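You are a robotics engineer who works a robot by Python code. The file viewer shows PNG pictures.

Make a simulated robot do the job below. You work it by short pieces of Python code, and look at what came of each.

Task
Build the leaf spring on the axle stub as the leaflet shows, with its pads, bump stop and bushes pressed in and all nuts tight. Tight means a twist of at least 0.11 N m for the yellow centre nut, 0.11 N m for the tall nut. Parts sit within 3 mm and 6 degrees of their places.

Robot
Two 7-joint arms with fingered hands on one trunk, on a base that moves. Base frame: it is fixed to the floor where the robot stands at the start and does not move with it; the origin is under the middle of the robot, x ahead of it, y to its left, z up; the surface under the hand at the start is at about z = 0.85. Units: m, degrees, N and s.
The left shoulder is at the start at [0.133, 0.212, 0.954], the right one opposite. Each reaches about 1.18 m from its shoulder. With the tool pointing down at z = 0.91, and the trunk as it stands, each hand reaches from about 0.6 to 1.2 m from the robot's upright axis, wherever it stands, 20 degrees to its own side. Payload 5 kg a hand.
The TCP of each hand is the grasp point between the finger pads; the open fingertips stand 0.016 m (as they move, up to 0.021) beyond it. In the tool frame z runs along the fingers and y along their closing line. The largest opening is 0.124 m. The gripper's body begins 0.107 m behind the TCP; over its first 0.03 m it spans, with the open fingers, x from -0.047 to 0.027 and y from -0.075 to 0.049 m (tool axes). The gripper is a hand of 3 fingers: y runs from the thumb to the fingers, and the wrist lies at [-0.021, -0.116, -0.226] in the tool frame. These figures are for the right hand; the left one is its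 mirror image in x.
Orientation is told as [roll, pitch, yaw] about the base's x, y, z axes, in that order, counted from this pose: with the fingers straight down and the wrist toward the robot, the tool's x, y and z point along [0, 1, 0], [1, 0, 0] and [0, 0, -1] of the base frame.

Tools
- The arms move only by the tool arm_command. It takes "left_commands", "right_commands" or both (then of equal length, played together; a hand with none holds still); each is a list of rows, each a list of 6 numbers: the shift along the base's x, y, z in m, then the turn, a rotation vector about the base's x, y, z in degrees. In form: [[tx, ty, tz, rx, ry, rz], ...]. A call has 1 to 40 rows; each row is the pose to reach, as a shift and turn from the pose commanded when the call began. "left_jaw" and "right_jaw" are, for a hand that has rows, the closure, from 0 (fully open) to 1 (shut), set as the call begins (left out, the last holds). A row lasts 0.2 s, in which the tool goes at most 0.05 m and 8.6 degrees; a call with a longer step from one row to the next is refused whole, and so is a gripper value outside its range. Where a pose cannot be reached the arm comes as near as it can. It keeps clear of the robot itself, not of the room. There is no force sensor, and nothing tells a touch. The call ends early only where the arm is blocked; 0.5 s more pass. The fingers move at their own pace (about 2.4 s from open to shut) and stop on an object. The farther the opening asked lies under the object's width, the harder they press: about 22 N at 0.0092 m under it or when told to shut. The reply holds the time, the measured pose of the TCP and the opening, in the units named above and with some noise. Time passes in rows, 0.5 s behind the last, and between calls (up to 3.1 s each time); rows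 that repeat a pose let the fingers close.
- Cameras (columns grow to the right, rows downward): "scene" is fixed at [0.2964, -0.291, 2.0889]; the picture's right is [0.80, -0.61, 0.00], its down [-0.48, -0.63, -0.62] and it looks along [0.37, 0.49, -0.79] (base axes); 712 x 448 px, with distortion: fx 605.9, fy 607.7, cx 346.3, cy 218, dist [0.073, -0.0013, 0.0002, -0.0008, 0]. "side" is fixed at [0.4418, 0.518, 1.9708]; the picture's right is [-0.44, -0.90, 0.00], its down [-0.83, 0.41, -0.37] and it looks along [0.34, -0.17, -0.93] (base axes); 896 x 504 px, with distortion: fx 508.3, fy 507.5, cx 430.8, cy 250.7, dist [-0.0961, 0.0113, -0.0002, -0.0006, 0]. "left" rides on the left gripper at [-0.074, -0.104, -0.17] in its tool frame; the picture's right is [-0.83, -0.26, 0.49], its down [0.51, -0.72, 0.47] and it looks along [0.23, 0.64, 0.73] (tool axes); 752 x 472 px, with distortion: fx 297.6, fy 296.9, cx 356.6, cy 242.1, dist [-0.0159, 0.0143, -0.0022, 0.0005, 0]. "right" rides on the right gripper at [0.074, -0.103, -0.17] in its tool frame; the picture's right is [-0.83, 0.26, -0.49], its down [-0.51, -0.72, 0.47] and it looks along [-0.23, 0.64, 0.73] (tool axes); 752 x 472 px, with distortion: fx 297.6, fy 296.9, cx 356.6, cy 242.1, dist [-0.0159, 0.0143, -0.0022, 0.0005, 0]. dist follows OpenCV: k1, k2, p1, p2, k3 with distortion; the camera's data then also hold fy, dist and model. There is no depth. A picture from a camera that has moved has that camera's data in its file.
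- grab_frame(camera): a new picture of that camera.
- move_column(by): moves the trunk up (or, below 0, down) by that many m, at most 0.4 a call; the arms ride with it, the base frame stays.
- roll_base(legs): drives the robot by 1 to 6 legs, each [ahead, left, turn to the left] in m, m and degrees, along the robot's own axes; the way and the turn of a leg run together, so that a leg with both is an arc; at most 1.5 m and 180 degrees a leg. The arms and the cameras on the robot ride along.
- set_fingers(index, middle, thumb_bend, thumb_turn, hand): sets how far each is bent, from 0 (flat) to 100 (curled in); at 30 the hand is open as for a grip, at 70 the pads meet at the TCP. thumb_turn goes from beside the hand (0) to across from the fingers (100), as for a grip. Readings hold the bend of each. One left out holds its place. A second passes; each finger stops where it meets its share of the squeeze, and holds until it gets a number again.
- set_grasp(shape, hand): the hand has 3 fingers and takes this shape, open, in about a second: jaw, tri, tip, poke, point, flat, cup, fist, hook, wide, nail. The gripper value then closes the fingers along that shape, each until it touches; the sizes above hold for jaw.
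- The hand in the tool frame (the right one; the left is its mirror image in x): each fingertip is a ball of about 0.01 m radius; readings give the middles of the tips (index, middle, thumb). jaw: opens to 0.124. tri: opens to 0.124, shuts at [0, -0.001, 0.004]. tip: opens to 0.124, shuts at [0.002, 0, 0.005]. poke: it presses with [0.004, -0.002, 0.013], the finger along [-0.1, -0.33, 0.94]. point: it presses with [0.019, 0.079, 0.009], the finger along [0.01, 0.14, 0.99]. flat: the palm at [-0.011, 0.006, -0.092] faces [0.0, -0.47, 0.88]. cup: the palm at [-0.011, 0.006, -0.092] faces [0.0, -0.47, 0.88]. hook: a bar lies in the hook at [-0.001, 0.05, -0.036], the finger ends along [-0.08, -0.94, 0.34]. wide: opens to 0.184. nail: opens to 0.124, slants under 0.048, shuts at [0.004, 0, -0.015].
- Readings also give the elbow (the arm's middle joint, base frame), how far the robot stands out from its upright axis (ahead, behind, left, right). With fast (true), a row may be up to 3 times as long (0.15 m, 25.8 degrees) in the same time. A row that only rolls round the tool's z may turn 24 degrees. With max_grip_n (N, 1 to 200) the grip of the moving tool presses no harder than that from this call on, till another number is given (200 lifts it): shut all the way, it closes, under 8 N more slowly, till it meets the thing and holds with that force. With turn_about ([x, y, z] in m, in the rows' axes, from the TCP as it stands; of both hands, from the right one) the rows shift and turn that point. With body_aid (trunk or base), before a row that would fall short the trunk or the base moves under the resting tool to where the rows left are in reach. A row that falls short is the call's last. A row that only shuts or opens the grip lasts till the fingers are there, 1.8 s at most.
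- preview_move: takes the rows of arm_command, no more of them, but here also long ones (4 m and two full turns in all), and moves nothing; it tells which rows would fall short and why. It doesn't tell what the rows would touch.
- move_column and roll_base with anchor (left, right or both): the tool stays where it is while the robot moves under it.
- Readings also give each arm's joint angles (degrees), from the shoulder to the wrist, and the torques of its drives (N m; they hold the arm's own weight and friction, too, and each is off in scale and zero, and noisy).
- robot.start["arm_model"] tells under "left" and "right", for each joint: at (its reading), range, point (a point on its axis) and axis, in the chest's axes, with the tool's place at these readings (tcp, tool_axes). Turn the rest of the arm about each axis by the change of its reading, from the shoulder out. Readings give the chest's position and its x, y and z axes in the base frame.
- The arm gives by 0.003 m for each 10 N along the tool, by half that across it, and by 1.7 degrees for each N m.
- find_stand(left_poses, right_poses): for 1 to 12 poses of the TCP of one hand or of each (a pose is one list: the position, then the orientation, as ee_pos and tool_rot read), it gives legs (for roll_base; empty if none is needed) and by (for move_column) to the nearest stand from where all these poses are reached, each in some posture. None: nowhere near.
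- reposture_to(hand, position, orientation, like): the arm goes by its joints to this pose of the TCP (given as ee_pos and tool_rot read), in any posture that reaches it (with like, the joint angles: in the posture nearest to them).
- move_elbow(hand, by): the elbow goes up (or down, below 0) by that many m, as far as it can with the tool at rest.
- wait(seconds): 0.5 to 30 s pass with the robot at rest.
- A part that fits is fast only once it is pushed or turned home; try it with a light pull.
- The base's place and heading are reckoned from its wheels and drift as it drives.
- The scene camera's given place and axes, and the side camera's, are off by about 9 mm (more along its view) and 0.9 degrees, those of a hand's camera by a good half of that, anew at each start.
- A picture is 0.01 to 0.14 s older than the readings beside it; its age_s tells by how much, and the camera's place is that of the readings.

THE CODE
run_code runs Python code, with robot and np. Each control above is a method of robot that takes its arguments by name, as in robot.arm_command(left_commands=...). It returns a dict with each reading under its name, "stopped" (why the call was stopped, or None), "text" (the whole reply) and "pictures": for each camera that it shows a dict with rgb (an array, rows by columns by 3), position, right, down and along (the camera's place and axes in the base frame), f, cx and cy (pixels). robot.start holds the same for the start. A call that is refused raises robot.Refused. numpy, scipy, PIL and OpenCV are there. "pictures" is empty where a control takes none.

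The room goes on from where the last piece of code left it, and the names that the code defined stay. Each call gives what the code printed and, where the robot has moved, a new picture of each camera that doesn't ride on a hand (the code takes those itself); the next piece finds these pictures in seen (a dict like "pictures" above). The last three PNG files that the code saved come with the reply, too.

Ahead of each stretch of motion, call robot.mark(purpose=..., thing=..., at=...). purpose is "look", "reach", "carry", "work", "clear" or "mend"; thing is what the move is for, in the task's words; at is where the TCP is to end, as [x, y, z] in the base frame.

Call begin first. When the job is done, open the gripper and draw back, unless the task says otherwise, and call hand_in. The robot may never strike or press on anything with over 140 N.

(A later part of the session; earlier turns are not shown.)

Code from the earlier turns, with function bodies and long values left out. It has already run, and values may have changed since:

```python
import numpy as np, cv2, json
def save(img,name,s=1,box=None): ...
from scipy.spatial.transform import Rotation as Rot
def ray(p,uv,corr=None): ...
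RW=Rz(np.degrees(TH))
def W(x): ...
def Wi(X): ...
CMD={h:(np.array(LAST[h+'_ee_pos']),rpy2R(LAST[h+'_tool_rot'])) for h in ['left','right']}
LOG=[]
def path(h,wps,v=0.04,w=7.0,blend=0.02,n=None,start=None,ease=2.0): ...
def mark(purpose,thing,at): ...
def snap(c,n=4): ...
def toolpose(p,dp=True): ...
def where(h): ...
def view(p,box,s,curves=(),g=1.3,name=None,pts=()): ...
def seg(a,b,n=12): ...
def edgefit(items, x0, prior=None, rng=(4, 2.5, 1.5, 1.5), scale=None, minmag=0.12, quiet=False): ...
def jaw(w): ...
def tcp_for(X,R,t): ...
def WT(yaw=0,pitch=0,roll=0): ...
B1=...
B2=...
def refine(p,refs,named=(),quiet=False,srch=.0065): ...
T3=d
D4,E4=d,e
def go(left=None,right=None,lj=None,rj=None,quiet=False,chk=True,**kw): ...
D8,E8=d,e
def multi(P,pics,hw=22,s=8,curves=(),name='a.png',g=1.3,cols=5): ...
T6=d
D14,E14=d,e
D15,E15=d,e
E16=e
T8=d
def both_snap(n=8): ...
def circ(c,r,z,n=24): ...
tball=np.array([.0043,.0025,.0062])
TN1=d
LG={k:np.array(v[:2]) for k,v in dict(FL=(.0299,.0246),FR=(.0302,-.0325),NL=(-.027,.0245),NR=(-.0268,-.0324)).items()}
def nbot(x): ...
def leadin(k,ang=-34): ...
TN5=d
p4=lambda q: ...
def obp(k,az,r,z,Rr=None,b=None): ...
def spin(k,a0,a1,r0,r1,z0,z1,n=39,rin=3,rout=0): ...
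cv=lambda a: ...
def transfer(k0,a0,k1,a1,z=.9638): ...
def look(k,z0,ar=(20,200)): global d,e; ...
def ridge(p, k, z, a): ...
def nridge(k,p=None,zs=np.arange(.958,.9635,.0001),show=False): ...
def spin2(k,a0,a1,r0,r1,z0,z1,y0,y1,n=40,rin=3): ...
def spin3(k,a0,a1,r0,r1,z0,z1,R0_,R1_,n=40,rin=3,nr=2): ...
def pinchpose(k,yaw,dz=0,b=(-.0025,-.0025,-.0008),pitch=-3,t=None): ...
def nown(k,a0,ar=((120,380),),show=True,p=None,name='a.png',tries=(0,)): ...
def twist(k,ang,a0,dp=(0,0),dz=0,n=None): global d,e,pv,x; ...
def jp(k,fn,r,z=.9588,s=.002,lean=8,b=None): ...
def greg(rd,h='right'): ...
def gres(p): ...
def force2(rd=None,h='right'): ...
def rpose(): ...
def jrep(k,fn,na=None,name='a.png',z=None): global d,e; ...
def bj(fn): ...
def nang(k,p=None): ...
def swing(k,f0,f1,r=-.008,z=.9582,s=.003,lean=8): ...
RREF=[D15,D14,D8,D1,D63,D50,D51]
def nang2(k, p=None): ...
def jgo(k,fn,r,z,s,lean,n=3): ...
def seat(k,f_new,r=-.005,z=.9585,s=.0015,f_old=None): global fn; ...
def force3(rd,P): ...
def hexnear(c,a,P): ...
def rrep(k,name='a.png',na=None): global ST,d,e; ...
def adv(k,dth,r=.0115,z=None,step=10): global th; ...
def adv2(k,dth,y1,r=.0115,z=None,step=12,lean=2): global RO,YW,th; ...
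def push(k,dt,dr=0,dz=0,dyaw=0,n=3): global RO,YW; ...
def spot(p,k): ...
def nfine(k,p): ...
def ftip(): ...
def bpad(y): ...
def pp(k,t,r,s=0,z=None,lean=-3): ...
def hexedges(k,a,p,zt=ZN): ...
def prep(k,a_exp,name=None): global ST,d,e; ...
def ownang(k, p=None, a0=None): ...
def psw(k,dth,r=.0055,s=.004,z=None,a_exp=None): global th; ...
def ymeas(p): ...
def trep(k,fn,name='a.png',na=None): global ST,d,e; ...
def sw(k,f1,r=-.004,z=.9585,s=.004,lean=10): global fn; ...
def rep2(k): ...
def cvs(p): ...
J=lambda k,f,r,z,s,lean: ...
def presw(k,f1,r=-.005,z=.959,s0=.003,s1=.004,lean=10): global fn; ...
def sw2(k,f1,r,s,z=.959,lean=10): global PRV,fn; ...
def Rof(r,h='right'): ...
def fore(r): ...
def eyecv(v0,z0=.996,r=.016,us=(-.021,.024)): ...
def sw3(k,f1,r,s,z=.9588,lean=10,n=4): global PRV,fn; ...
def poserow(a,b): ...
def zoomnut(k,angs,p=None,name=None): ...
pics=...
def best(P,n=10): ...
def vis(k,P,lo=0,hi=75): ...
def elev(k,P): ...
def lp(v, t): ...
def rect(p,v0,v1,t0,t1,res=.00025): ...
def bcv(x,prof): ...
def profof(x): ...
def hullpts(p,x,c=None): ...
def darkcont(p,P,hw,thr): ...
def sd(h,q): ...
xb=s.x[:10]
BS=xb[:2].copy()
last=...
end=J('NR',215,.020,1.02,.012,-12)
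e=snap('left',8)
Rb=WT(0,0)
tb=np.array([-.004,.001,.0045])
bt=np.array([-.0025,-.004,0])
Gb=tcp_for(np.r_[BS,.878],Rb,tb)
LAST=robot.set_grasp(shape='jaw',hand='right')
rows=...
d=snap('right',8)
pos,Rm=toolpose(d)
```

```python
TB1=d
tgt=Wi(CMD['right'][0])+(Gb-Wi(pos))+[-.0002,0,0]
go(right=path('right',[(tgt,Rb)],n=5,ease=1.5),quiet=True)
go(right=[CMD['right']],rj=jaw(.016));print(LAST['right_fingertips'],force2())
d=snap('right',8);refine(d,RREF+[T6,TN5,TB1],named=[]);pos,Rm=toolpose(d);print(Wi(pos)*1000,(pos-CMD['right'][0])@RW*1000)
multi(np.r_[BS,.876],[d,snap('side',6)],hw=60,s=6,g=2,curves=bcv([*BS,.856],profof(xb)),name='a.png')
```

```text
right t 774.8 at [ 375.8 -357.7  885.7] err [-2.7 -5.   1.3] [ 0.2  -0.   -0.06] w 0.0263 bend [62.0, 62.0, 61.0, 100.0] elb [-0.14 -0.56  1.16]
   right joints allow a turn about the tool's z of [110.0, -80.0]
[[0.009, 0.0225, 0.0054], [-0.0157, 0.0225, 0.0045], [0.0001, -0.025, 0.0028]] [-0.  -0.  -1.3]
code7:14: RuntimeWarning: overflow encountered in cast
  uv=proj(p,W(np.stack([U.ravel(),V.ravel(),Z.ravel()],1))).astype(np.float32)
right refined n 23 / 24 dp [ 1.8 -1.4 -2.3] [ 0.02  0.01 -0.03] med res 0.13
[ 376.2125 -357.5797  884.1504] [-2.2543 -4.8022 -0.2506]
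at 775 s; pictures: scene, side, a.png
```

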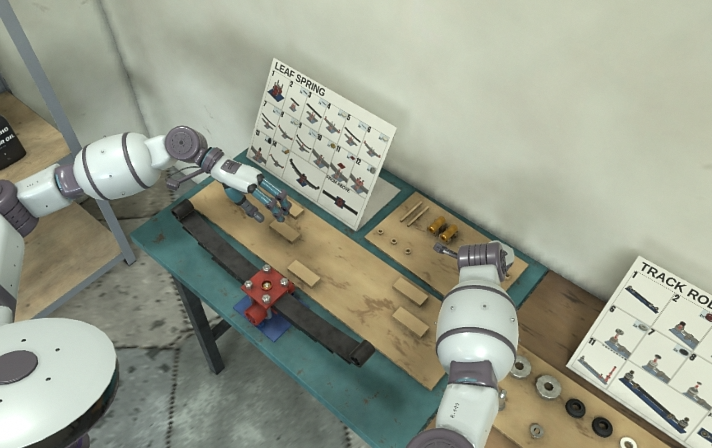

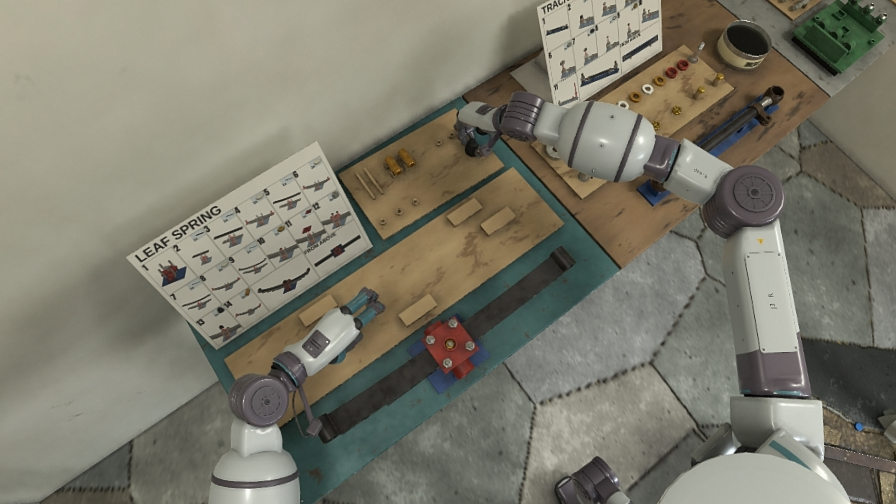

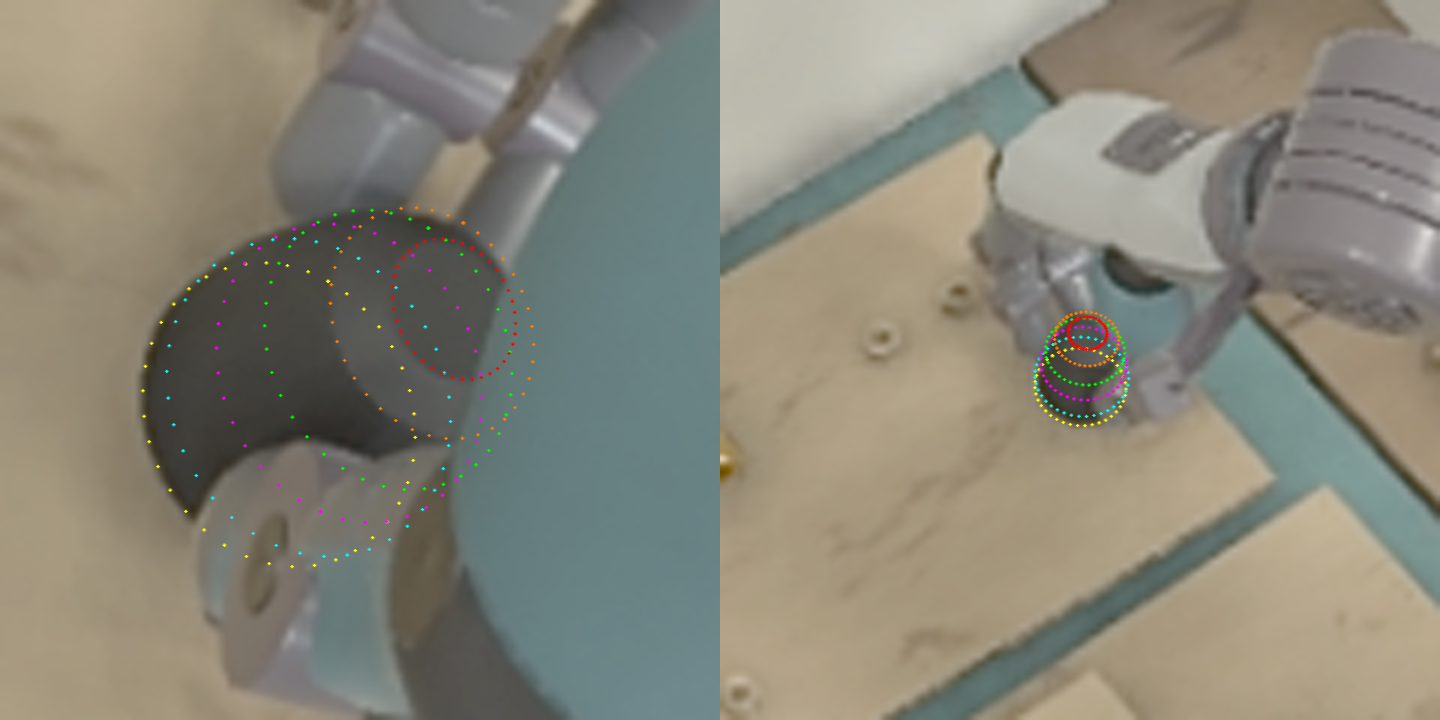

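```python
TB2=d;tB=Rm.T@(W(np.r_[BS,.856])-pos);print(tB*1000)
COL=np.array([.0013,-.004]);bs_=np.array([-.003,-.003,-.001])
H=tcp_for(np.r_[COL,.9595],Rb,tB)-bs_
mark('carry','bump stop',tcp_for(np.r_[COL,.9472],Rb,tB))
c0=Wi(CMD['right'][0])
rows=path('right',[(c0+[-.003,.003,.055],Rb),(np.r_[.22,-.21,1.01],Rb),(H+[.015,-.015,.045],Rb),(H+[0,0,.018],Rb),(H,Rb)],v=.04,blend=.025,ease=3)
print(len(rows));go(right=rows);print(fore(LAST),LAST['right_fingertips'])
d,e=both_snap();pos,Rm=toolpose(d);print(Wi(pos+Rm@tB)*1000,(pos-CMD['right'][0])@RW*1000)
Bp=Wi(pos+Rm@tB)
multi(np.r_[COL,.965],[d,e],hw=60,s=7,g=2,curves=bcv(Bp,profof(xb))[::2]+[circ(COL,.01435,.9526,40),circ(COL,.0109,.9526,40)],name='a.png')
```

```text
[-3.0156  1.2555 28.1485]
19
right t 779.1 at [  1.8  -1.5 991.4] err [-1.2 -3.5  2.8] [ 0.1  -0.1  -0.06] w 0.0255 bend [62.0, 62.0, 61.0, 100.0] elb [-0.12 -0.46  1.27]
   right joints allow a turn about the tool's z of [100.0, -250.0]
(array([-118., -463., 1272.]), array([-115.,  -23., 1217.]), array([ 0.254,  0.466, -0.021])) [[0.0103, 0.0223, 0.0052], [-0.0157, 0.0225, 0.0045], [-0.0003, -0.0245, 0.0033]]
right refined n 28 / 28 dp [-0.1  0.7 -1.1] [-0.01 -0.01  0.06] med res 0.31
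left refined n 46 / 47 dp [-0.8  2.8 -0.3] [ 0.06  0.03 -0.01] med res 0.07
[  2.5673  -4.585  961.8826] [-1.7948 -3.5477  1.3758]
at 779 s; pictures: scene, side, a.png
```

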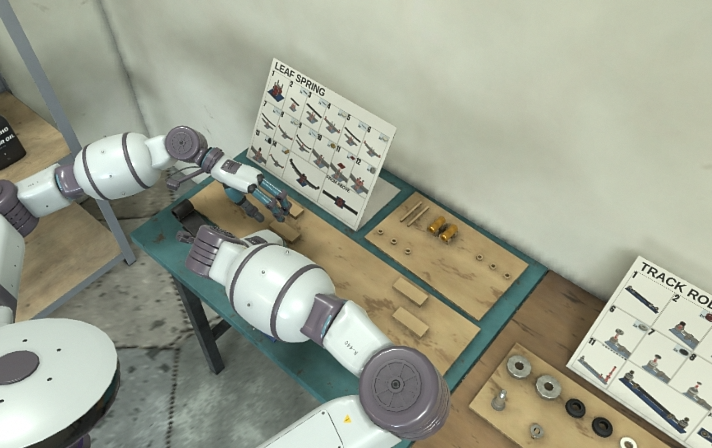

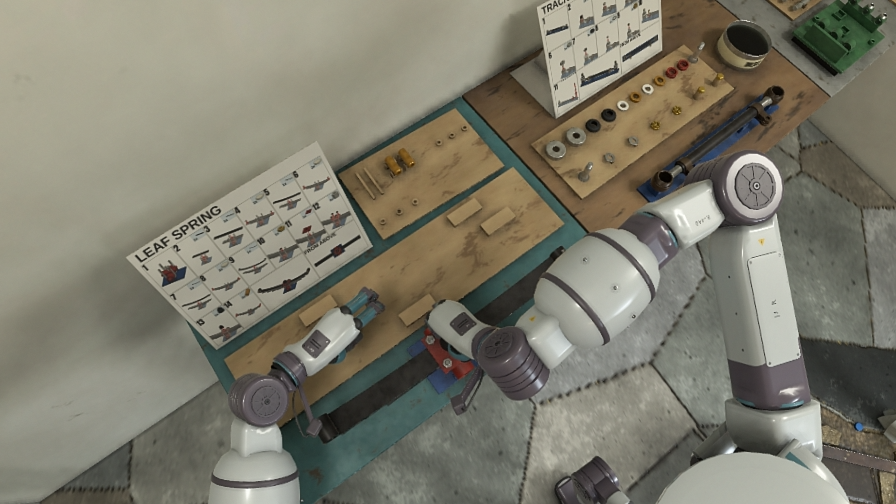

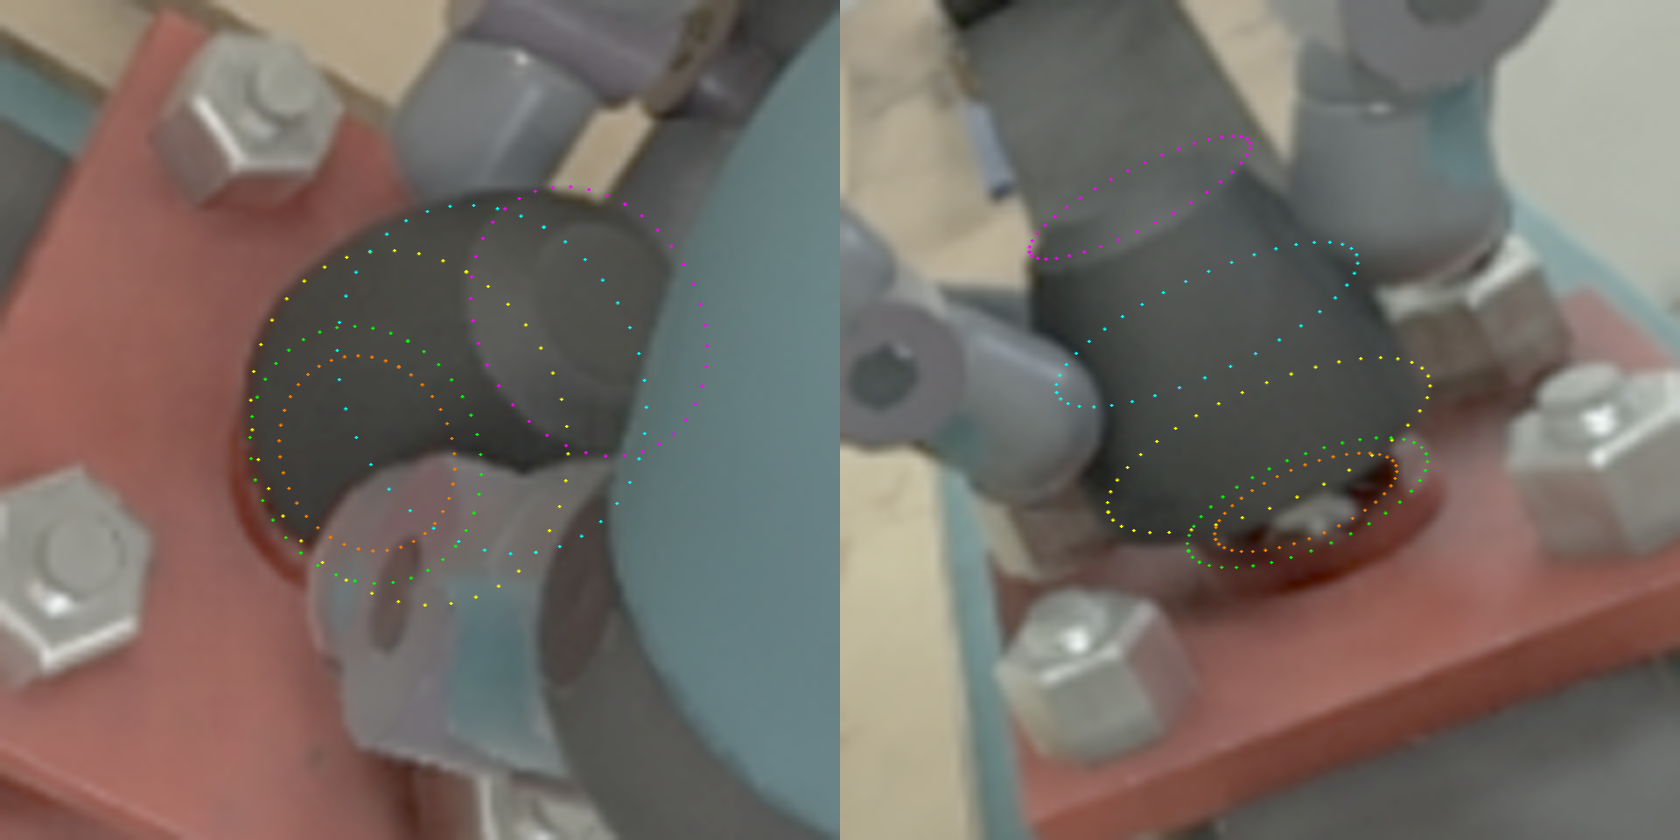

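```python
def arc(c,r,z,a0,a1,n=12): t=np.radians(np.linspace(a0,a1,n));return W(np.c_[c[0]+r*np.cos(t),c[1]+r*np.sin(t),z+0*t])
def bpts(x,r,z,a0,a1,n=12):
    t=np.radians(np.linspace(a0,a1,n));Rr=Rot.from_rotvec(np.radians([x[3],x[4],0])).as_matrix()
    return W(np.array(x[:3])+np.c_[r*np.cos(t),r*np.sin(t),z+0*t]@Rr.T)
def bside(x,az,z0,z1,n=8):
    pr=np.array(profof(xb));z=np.linspace(z0,z1,n);r=np.interp(z,pr[:,1],pr[:,0]);Rr=Rot.from_rotvec(np.radians([x[3],x[4],0])).as_matrix()
    return W(np.array(x[:3])+np.c_[r*np.cos(np.radians(az)),r*np.sin(np.radians(az)),z]@Rr.T)
def items(d,e): return [(d,lambda x:bpts(x,xb[2],0,85,160)),(d,lambda x:bpts(x,xb[6],xb[8],60,200)),(d,lambda x:bpts(x,xb[7],xb[9],20,230)),(d,lambda x:bside(x,35,.010,.024)),
  (e,lambda x:bpts(x,xb[2],0,20,165,18)),(e,lambda x:bside(x,185,.003,.016)),(e,lambda x:bpts(x,xb[6],xb[8],20,120))]
# the same fit on the tray picture gives the model's own offset
x00=edgefit([it for it in items(TB2,e) if it[0] is TB2],[*BS,.856,0,0],prior=lambda x:[(x[2]-.856)/1e-4,x[3]/.05,x[4]/.05],rng=(2.5,1.5,1.5))
xq=edgefit(items(d,e),[*Bp,0,0],prior=lambda x:[x[3]/2,x[4]/2],rng=(2.5,1.5,1.5))
xc=edgefit([(e,lambda x:arc(x,.0109,x[2],20,160)),(e,lambda x:arc(x,.01435,.9472,25,165)),(d,lambda x:arc(x,.01435,.9472,110,175))],[*COL,.9526],rng=(2,1.5,1.5))
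multi(np.r_[COL,.965],[d,e],hw=50,s=8,g=2,curves=lambda p:[f(xq) for q,f in items(d,e) if q is p]+[arc(xc,.01435,.9472,25,175),arc(xc,.0109,xc[2],0,180)],name='a.png')
```

```text
fit [ 377.55 -360.24  856.01    0.01   -0.01] sd [0.14 0.11 0.1  0.05 0.05] rms [(0.05, 12), (0.21, 10), (0.37, 10), (0.56, 8)]
fit [  3.58  -3.79 960.36   1.    -0.19] sd [0.14 0.19 0.11 0.33 0.25] rms [(0.45, 12), (0.12, 11), (0.33, 12), (0.35, 8), (0.25, 18), (0.2, 8), (0.15, 12)]
fit [  0.31  -4.31 952.95] sd [0.16 0.2  0.24] rms [(0.45, 9), (0.43, 12), (0.08, 12)]
at 779 s; pictures: a.png
```

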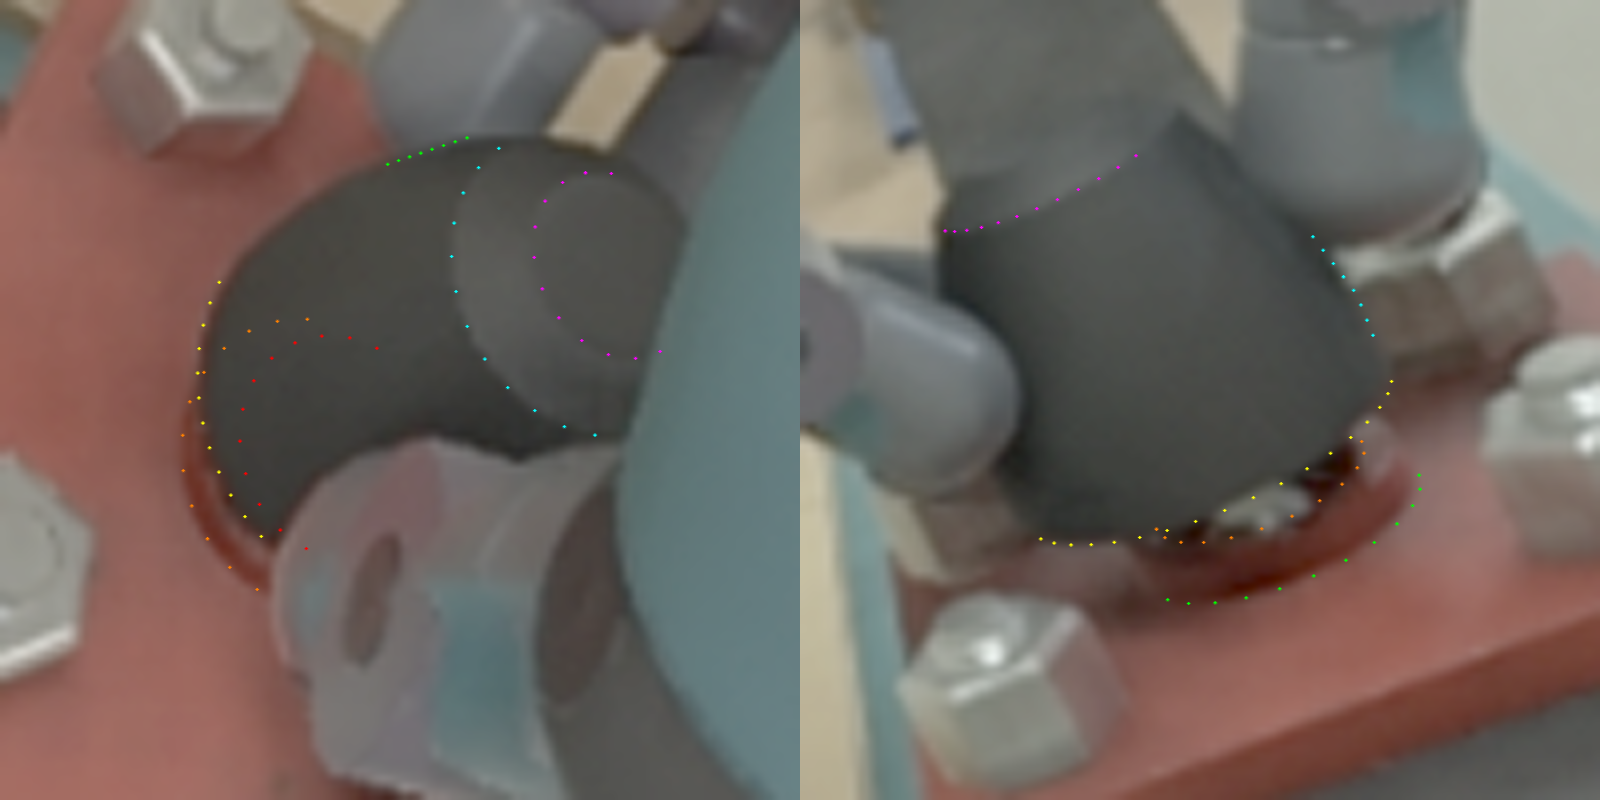

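```python
mark('work','bump stop',Wi(CMD['right'][0])+[-.0022,-.0002,-.016])
c0=Wi(CMD['right'][0])
go(right=path('right',[(c0+[-.0022,-.0002,-.004],Rb),(c0+[-.0022,-.0002,-.0145],Rb)],n=8,ease=1,blend=0));print(force2(),LAST['right_fingertips'])
def bumpstate(x0):
    global d,e
    d,e=both_snap();pos,Rm=toolpose(d);Bp=Wi(pos+Rm@tB);print('by tool',np.round(Bp*1000,1))
    x=edgefit(items(d,e),x0 if x0 is not None else [*(Bp+[.001,.0005,-.0015]),0,0],prior=lambda x:[x[3]/2,x[4]/2],rng=(3,2,1.5,1.5))
    multi(np.r_[COL,.960],[d,e],hw=50,s=8,g=2,curves=lambda p:[f(x) for q,f in items(d,e) if q is p]+[arc(COL,.0194,.9472,25,175)],name='a.png');return x
xq=bumpstate(None)
```

```text
right t 781.0 at [ -2.1  -0.6 976. ] err [-2.9 -2.4  1.9] [ 0.2  -0.4   0.04] w 0.027 bend [62.0, 62.0, 60.0, 100.0] elb [-0.11 -0.46  1.27]
   right joints allow a turn about the tool's z of [100.0, -250.0]
[-2.2 -1.1 -6.4] [[0.0081, 0.0227, 0.0053], [-0.0157, 0.0225, 0.0045], [0.0008, -0.0238, 0.0025]]
right refined n 34 / 35 dp [ 0.6  0.7 -1. ] [ 0.03 -0.06  0.03] med res 0.37
left refined n 47 / 48 dp [-0.8  2.8 -0.3] [ 0.06  0.03 -0.02] med res 0.07
by tool [ -0.7  -4.3 947.9]
fit [  0.59  -3.49 947.02   0.79  -0.75] sd [0.14 0.16 0.12 0.3  0.26] rms [(0.26, 12), (0.1, 10), (0.41, 11), (0.3, 8), (0.3, 18), (0.08, 7), (0.2, 12)]
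at 781 s; pictures: scene, side, a.png
```

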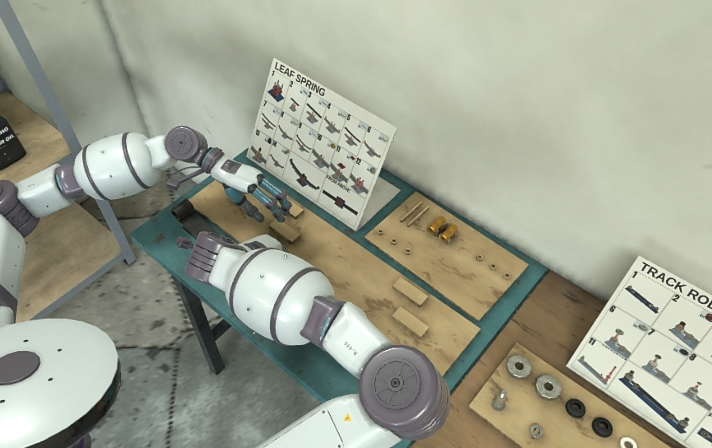

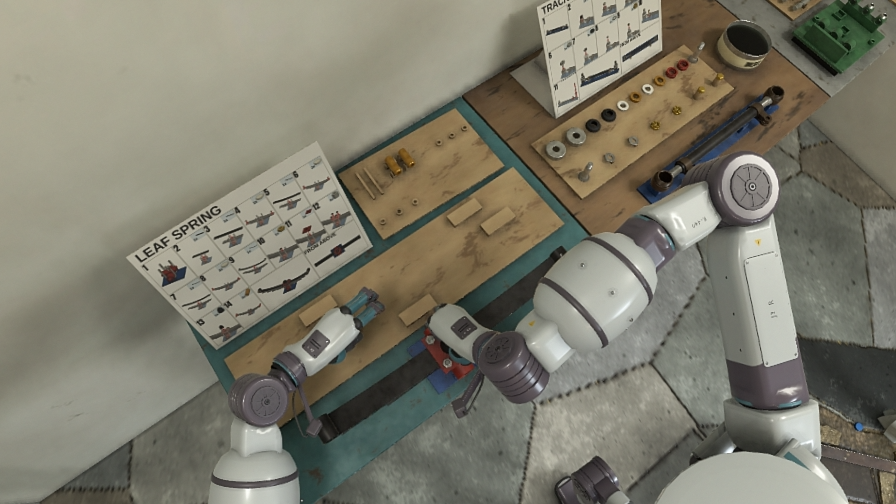

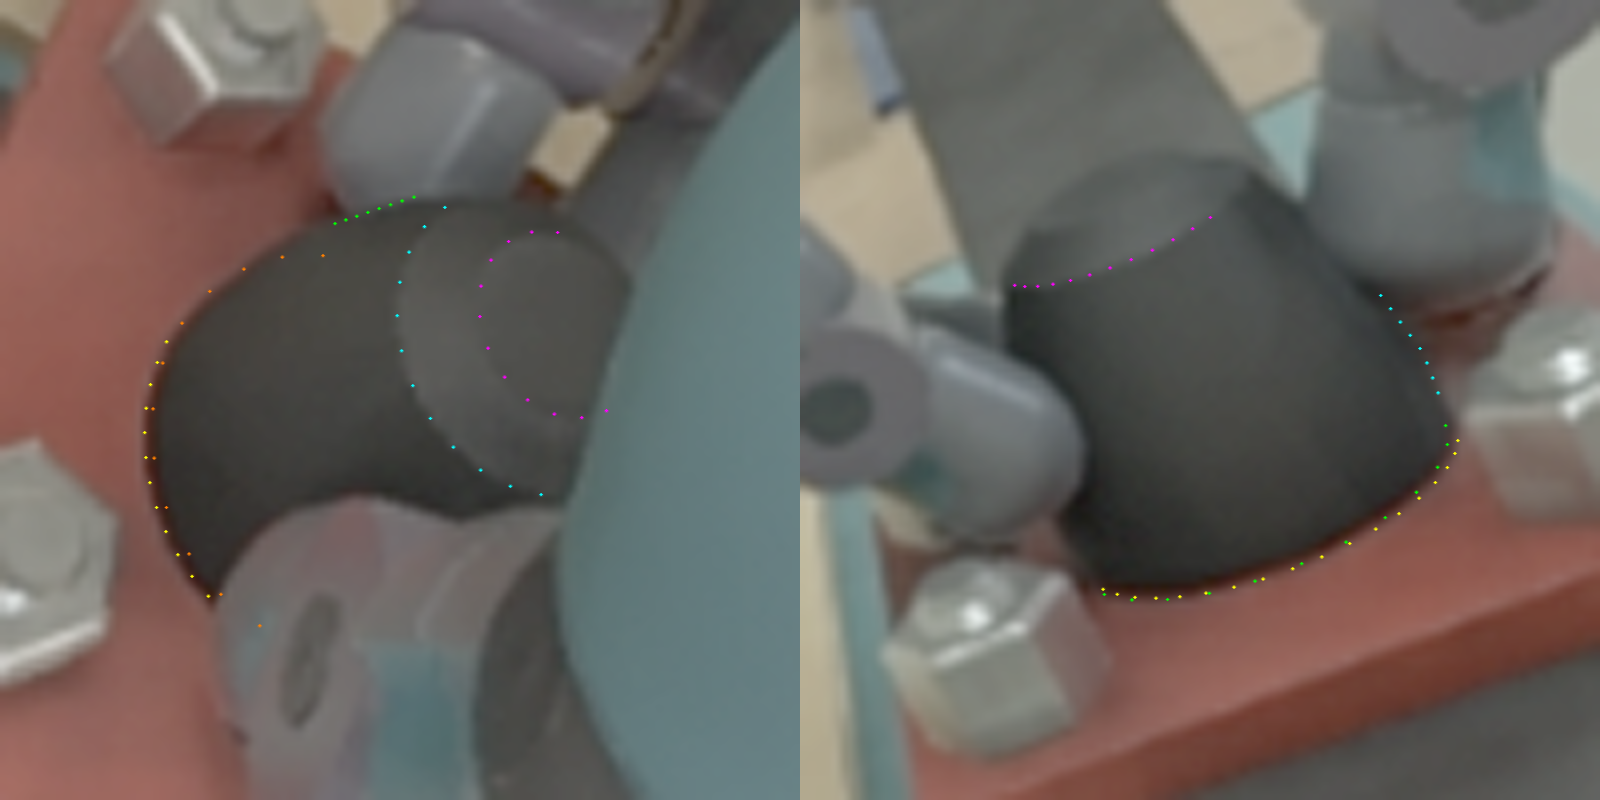

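```python
BQ=[(d,e,xq)]
c0=Wi(CMD['right'][0]);cN0=c0.copy()
go(right=path('right',[(c0+[.0005,0,-.0095],Rb)],n=5,ease=1));print(force2(),LAST['right_fingertips'])
xq=bumpstate(xq);BQ.append((d,e,xq))
```

```text
right t 782.2 at [ -0.5  -0.2 975. ] err [-1.8 -2.  10.4] [ 0.2  -0.6  -0.06] w 0.0278 bend [62.0, 63.0, 60.0, 100.0] elb [-0.12 -0.46  1.27]
   right joints allow a turn about the tool's z of [100.0, -250.0]
[  1.9   0.3 -23.6] [[0.0081, 0.0221, 0.0048], [-0.0155, 0.0219, 0.004], [0.0008, -0.0238, 0.0025]]
right refined n 29 / 30 dp [-1.9 -0.  -1.2] [-0.08  0.02 -0.06] med res 0.27
left refined n 49 / 50 dp [ 0.7  1.5 -1. ] [-0.01  0.15  0.01] med res 0.1
by tool [ -0.5  -4.  947.5]
fit [  0.28  -3.44 947.16   0.57  -0.59] sd [0.18 0.18 0.13 0.32 0.31] rms [(0.22, 12), (0.2, 10), (0.39, 11), (0.31, 8), (0.19, 18), (0.35, 8), (0.25, 12)]
at 782 s; pictures: scene, side, a.png
```

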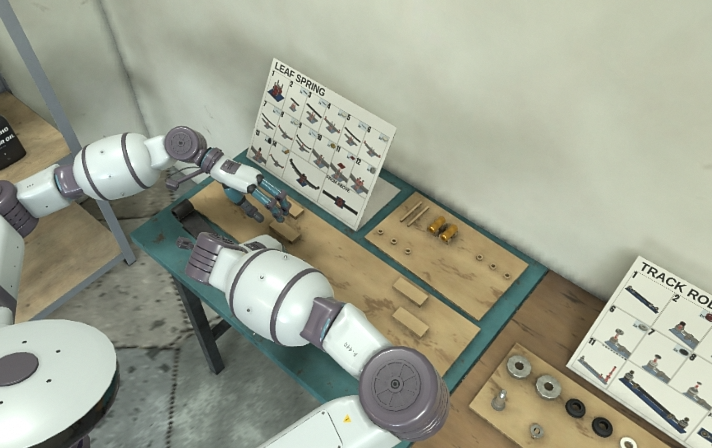

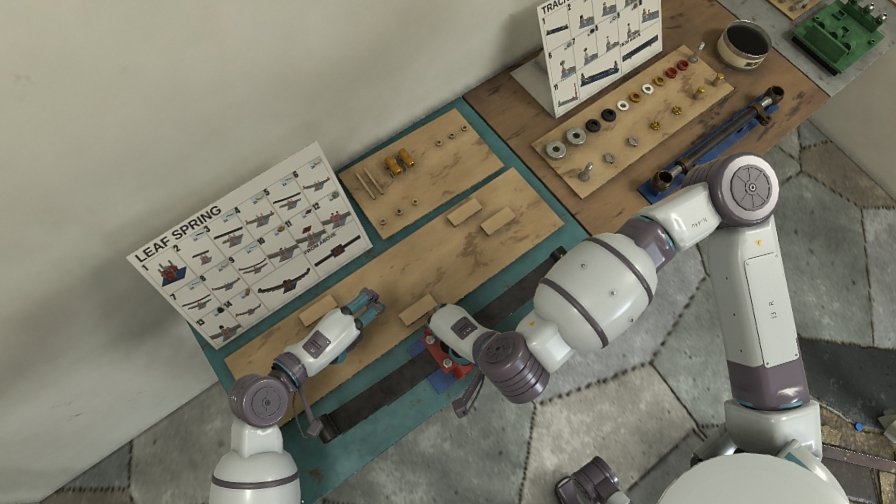

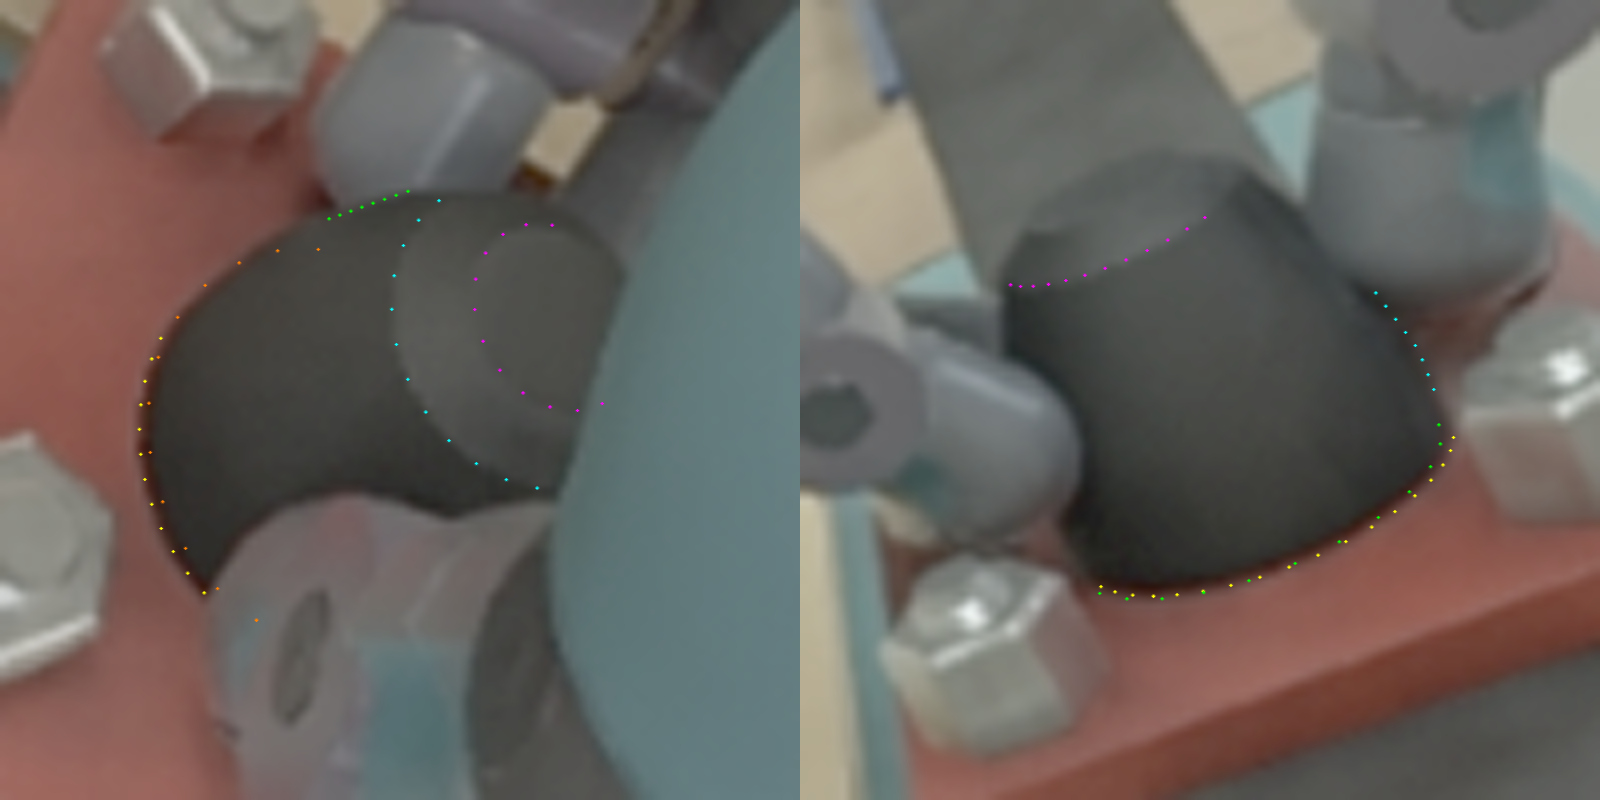

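```python
go(right=path('right',[(cN0+[.0005,0,.0068],Rb)],n=6,ease=1));print(force2(),LAST['right_fingertips'])
xq=bumpstate(xq);BQ.append((d,e,xq))
```

```text
right t 783.6 at [ -1.5  -2.  976.4] err [-2.9 -3.8 -4.5] [ 0.    0.   -0.06] w 0.0276 bend [62.0, 63.0, 61.0, 100.0] elb [-0.11 -0.46  1.27]
   right joints allow a turn about the tool's z of [100.0, -250.0]
[ 0.6 -0.4  8.5] [[0.0081, 0.0221, 0.0048], [-0.0155, 0.0219, 0.004], [0.0012, -0.0253, 0.0032]]
right refined n 31 / 31 dp [ 0.1  0.6 -0.5] [-0.06 -0.01  0.01] med res 0.3
left refined n 35 / 36 dp [-0.4  2.  -1.6] [ 0.06  0.03 -0.01] med res 0.12
by tool [ -0.5  -4.1 948.5]
fit [  0.18  -3.35 947.16   0.94  -0.86] sd [0.18 0.16 0.13 0.31 0.29] rms [(0.17, 12), (0.15, 10), (0.3, 10), (0.43, 8), (0.31, 18), (0.3, 6), (0.19, 12)]
at 784 s; pictures: scene, side, a.png
```

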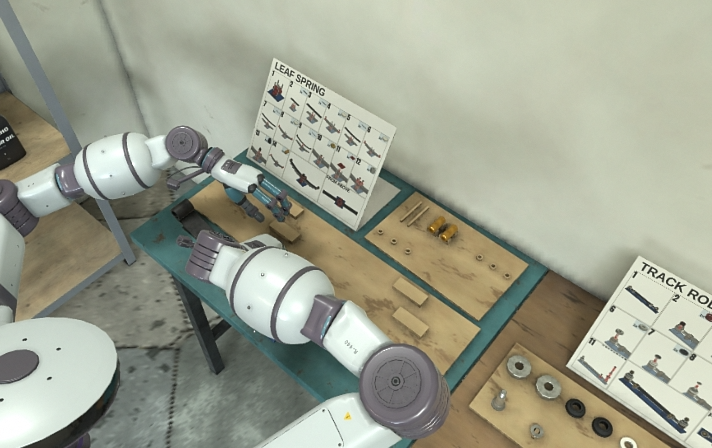

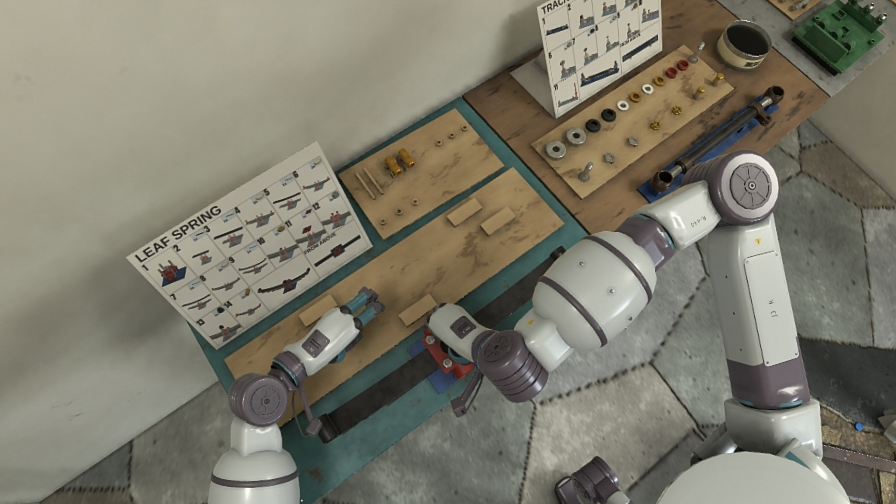

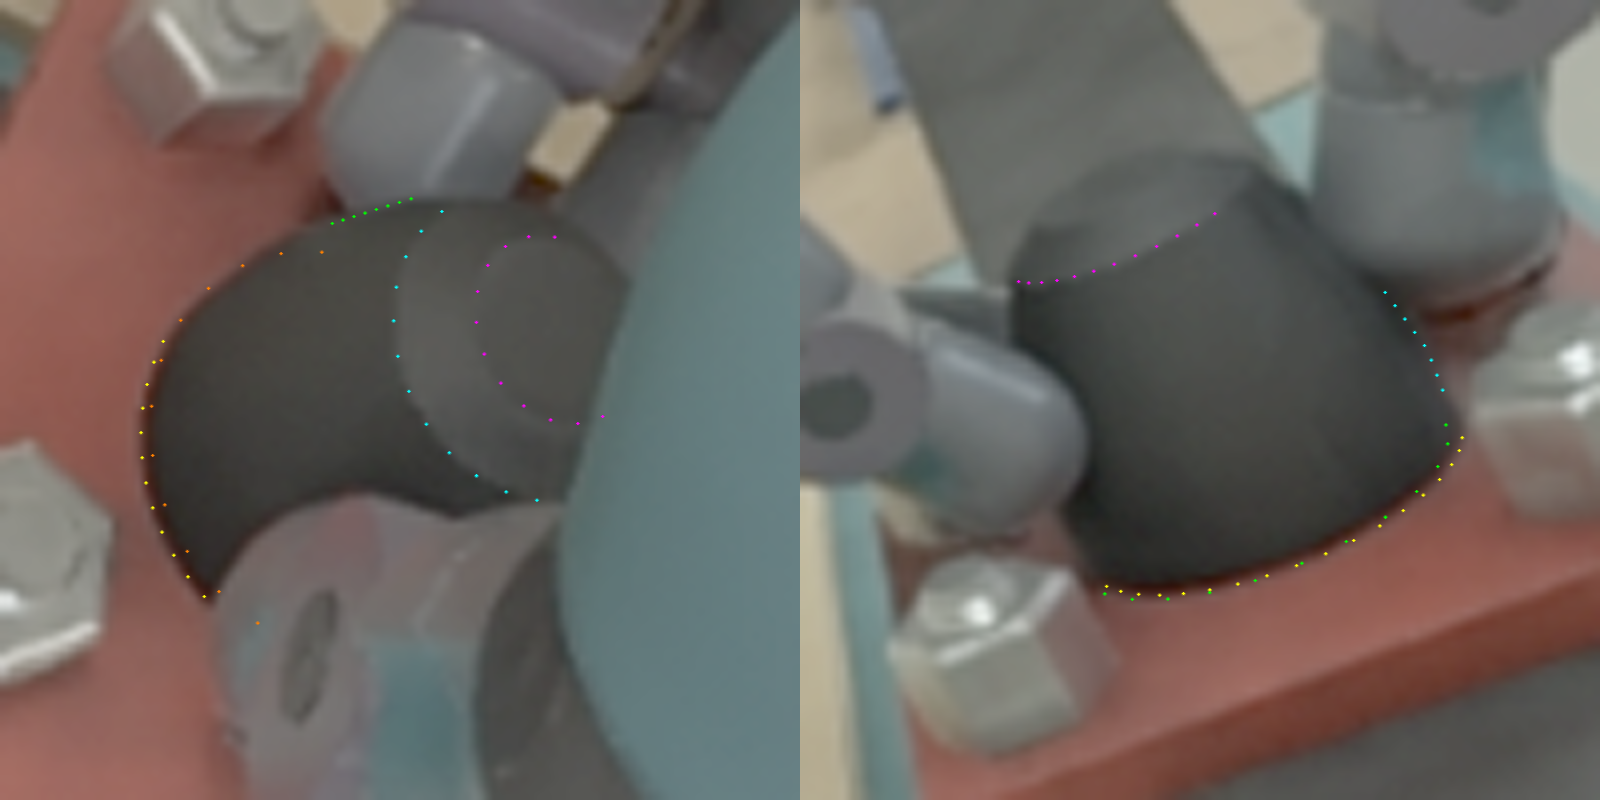

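```python
def ucirc(c,r,u,a0=0,a1=360,n=36): t=np.radians(np.linspace(a0,a1,n));return W(np.c_[u+0*t,c[0]+r*np.cos(t),c[1]+r*np.sin(t)])
def usil(p,c,r,u0,u1,side,n=10):
    tk=Wi(ray(p,np.array([p['cx'],p['cy']]))[0]);dv=np.array(c)-tk[1:];L=np.linalg.norm(dv);dv/=L;nn=np.array([-dv[1],dv[0]])*side
    q=np.array(c)+nn*r*np.sqrt(1-(r/L)**2)-dv*r*r/L
    return seg(W([u0,*q]),W([u1,*q]),n)
print(B1,B2)
cv=lambda p:[ucirc(B[1:],.0105,B[0]+du) for B in (B1,B2) for du in (0,.045)]+[ucirc(B[1:],.0045,B[0]) for B in (B1,B2)]
multi(np.r_[.443,-.186,.872],[TB1,TN1,TN5,T8,T3,pics['dg0']],hw=90,s=3,g=1.2,curves=cv,name='a.png',cols=3)
print([(k,elev(k,np.r_[.443,-.186,.876]),pics[k].get('nl')) for k in ['TN1','TN5','T8','T7','T3','dg0']])
```

```text
[ 0.423  -0.1658  0.8768] [ 0.4225 -0.2055  0.8765]
[('TN1', (45, -163, np.float64(0.3)), 8), ('TN5', (80, 95, np.float64(0.19)), 6), ('T8', (53, -141, np.float64(0.18)), 10), ('T7', (56, -141, np.float64(0.2)), 10), ('T3', (53, 168, np.float64(0.21)), 4), ('dg0', (38, -155, np.float64(0.25)), 23)]
at 784 s; pictures: a.png
```

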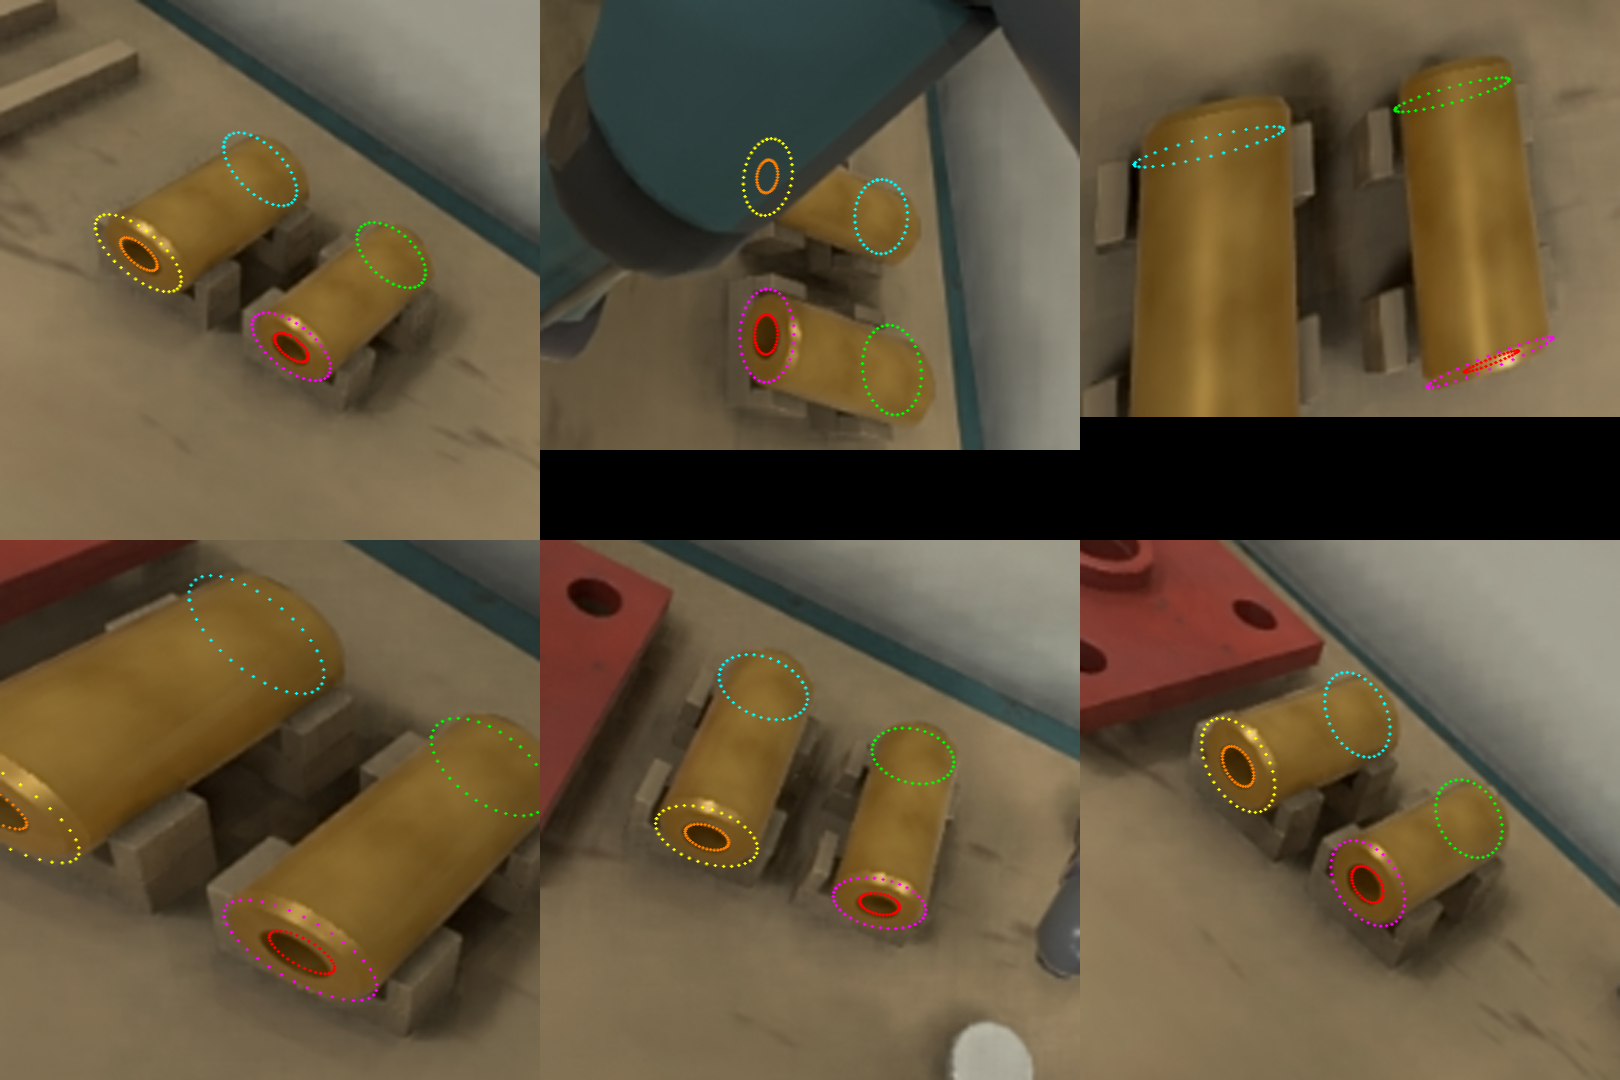

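```python
def bushitems(p,o,far=True,sides=(-1,1),near=True):
    # x: u0,v,z,(second) u0,v,z,r,L,rb
    it=[]
    for s in sides: it.append((p,lambda x,s=s:usil(p,x[o+1:o+3],x[6],x[o]+.014,x[o]+.030,s)))
    if near: it.append((p,lambda x:ucirc(x[o+1:o+3],x[8],x[o],n=20)))
    if far:
        tk=Wi(ray(p,(376,236))[0]);a=np.degrees(np.arctan2(tk[2]-.877,tk[1]+.186))
        it.append((p,lambda x:ucirc(x[o+1:o+3],x[6],x[o]+x[7]-.0015,a-55,a+55,10)))
    return it
its=[]
for p in [TB1,T3,pics['dg0'],T8]: its+=bushitems(p,0,near=p is not T8)+bushitems(p,3,far=p is not T8)
its+=bushitems(TN1,3)+bushitems(TN5,3,near=False,far=False)+bushitems(TN5,0,near=False,far=False)
its+=[(TN5,lambda x:ucirc(x[4:6],x[6]-.0012,x[3]+x[7],20,130,10)),(TN5,lambda x:ucirc(x[1:3],x[6]-.0012,x[0]+x[7],30,130,10))]
xB=edgefit(its,[*B1,*B2,.0103,.049,.0045],scale=[1e-3]*9,rng=(3,2,1.5,1.5))
def box(u0,u1,v0,v1,z0,z1):
    c=[[u0,v0],[u1,v0],[u1,v1],[u0,v1],[u0,v0]]
    return np.vstack([seg(W([*c[i],z1]),W([*c[i+1],z1]),6) for i in range(4)]+[seg(W([*c[i],z0]),W([*c[i],z1]),8) for i in range(4)])
def cradles(uc=(.432,.4625),lu=.010,vi=.0105,vo=.0145,zt=.8725):
    return [np.vstack([box(u-lu/2,u+lu/2,B[1]+s*vi,B[1]+s*vo,.856,zt) for u in uc for s in(-1,1)]) for B in (xB[:3],xB[3:6])]
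multi(np.r_[.445,-.186,.872],[TB1,TN5,T8,T3],hw=85,s=5,g=1.4,curves=cradles(),name='a.png',cols=2)
```

```text
fit [ 423.13 -166.23  876.25  421.65 -205.77  876.4    10.79   50.27    4.61] sd [0.08 0.04 0.09 0.07 0.04 0.11 0.03 0.08 0.05] rms [(1.22, 10), (0.27, 1), (0.21, 20), (0.2, 8), (0.84, 10), (0.68, 10), (0.12, 20), (0.35, 8), (0.4, 10), (0.46, 10), (0.4, 20), (0.15, 6), (0.27, 10), (0.27, 10), (0.48, 20), (0.37, 8), (0.42, 9), (0.22, 10), (0.5, 20), (0.38, 9), (0.25, 10), (0.22, 7), (0.58, 20), (0.53, 9), (0.3, 10), (0.34, 9), (0.78, 10), (0.23, 10), (0.25, 10), (0.61, 19), (1.25, 4), (0.99, 8), (0.76, 20), (0.83, 5), (0.57, 5), (0.35, 10), (0.5, 10), (0.6, 10), (0.3, 10), (0.12, 9)]
at 784 s; pictures: a.png
```

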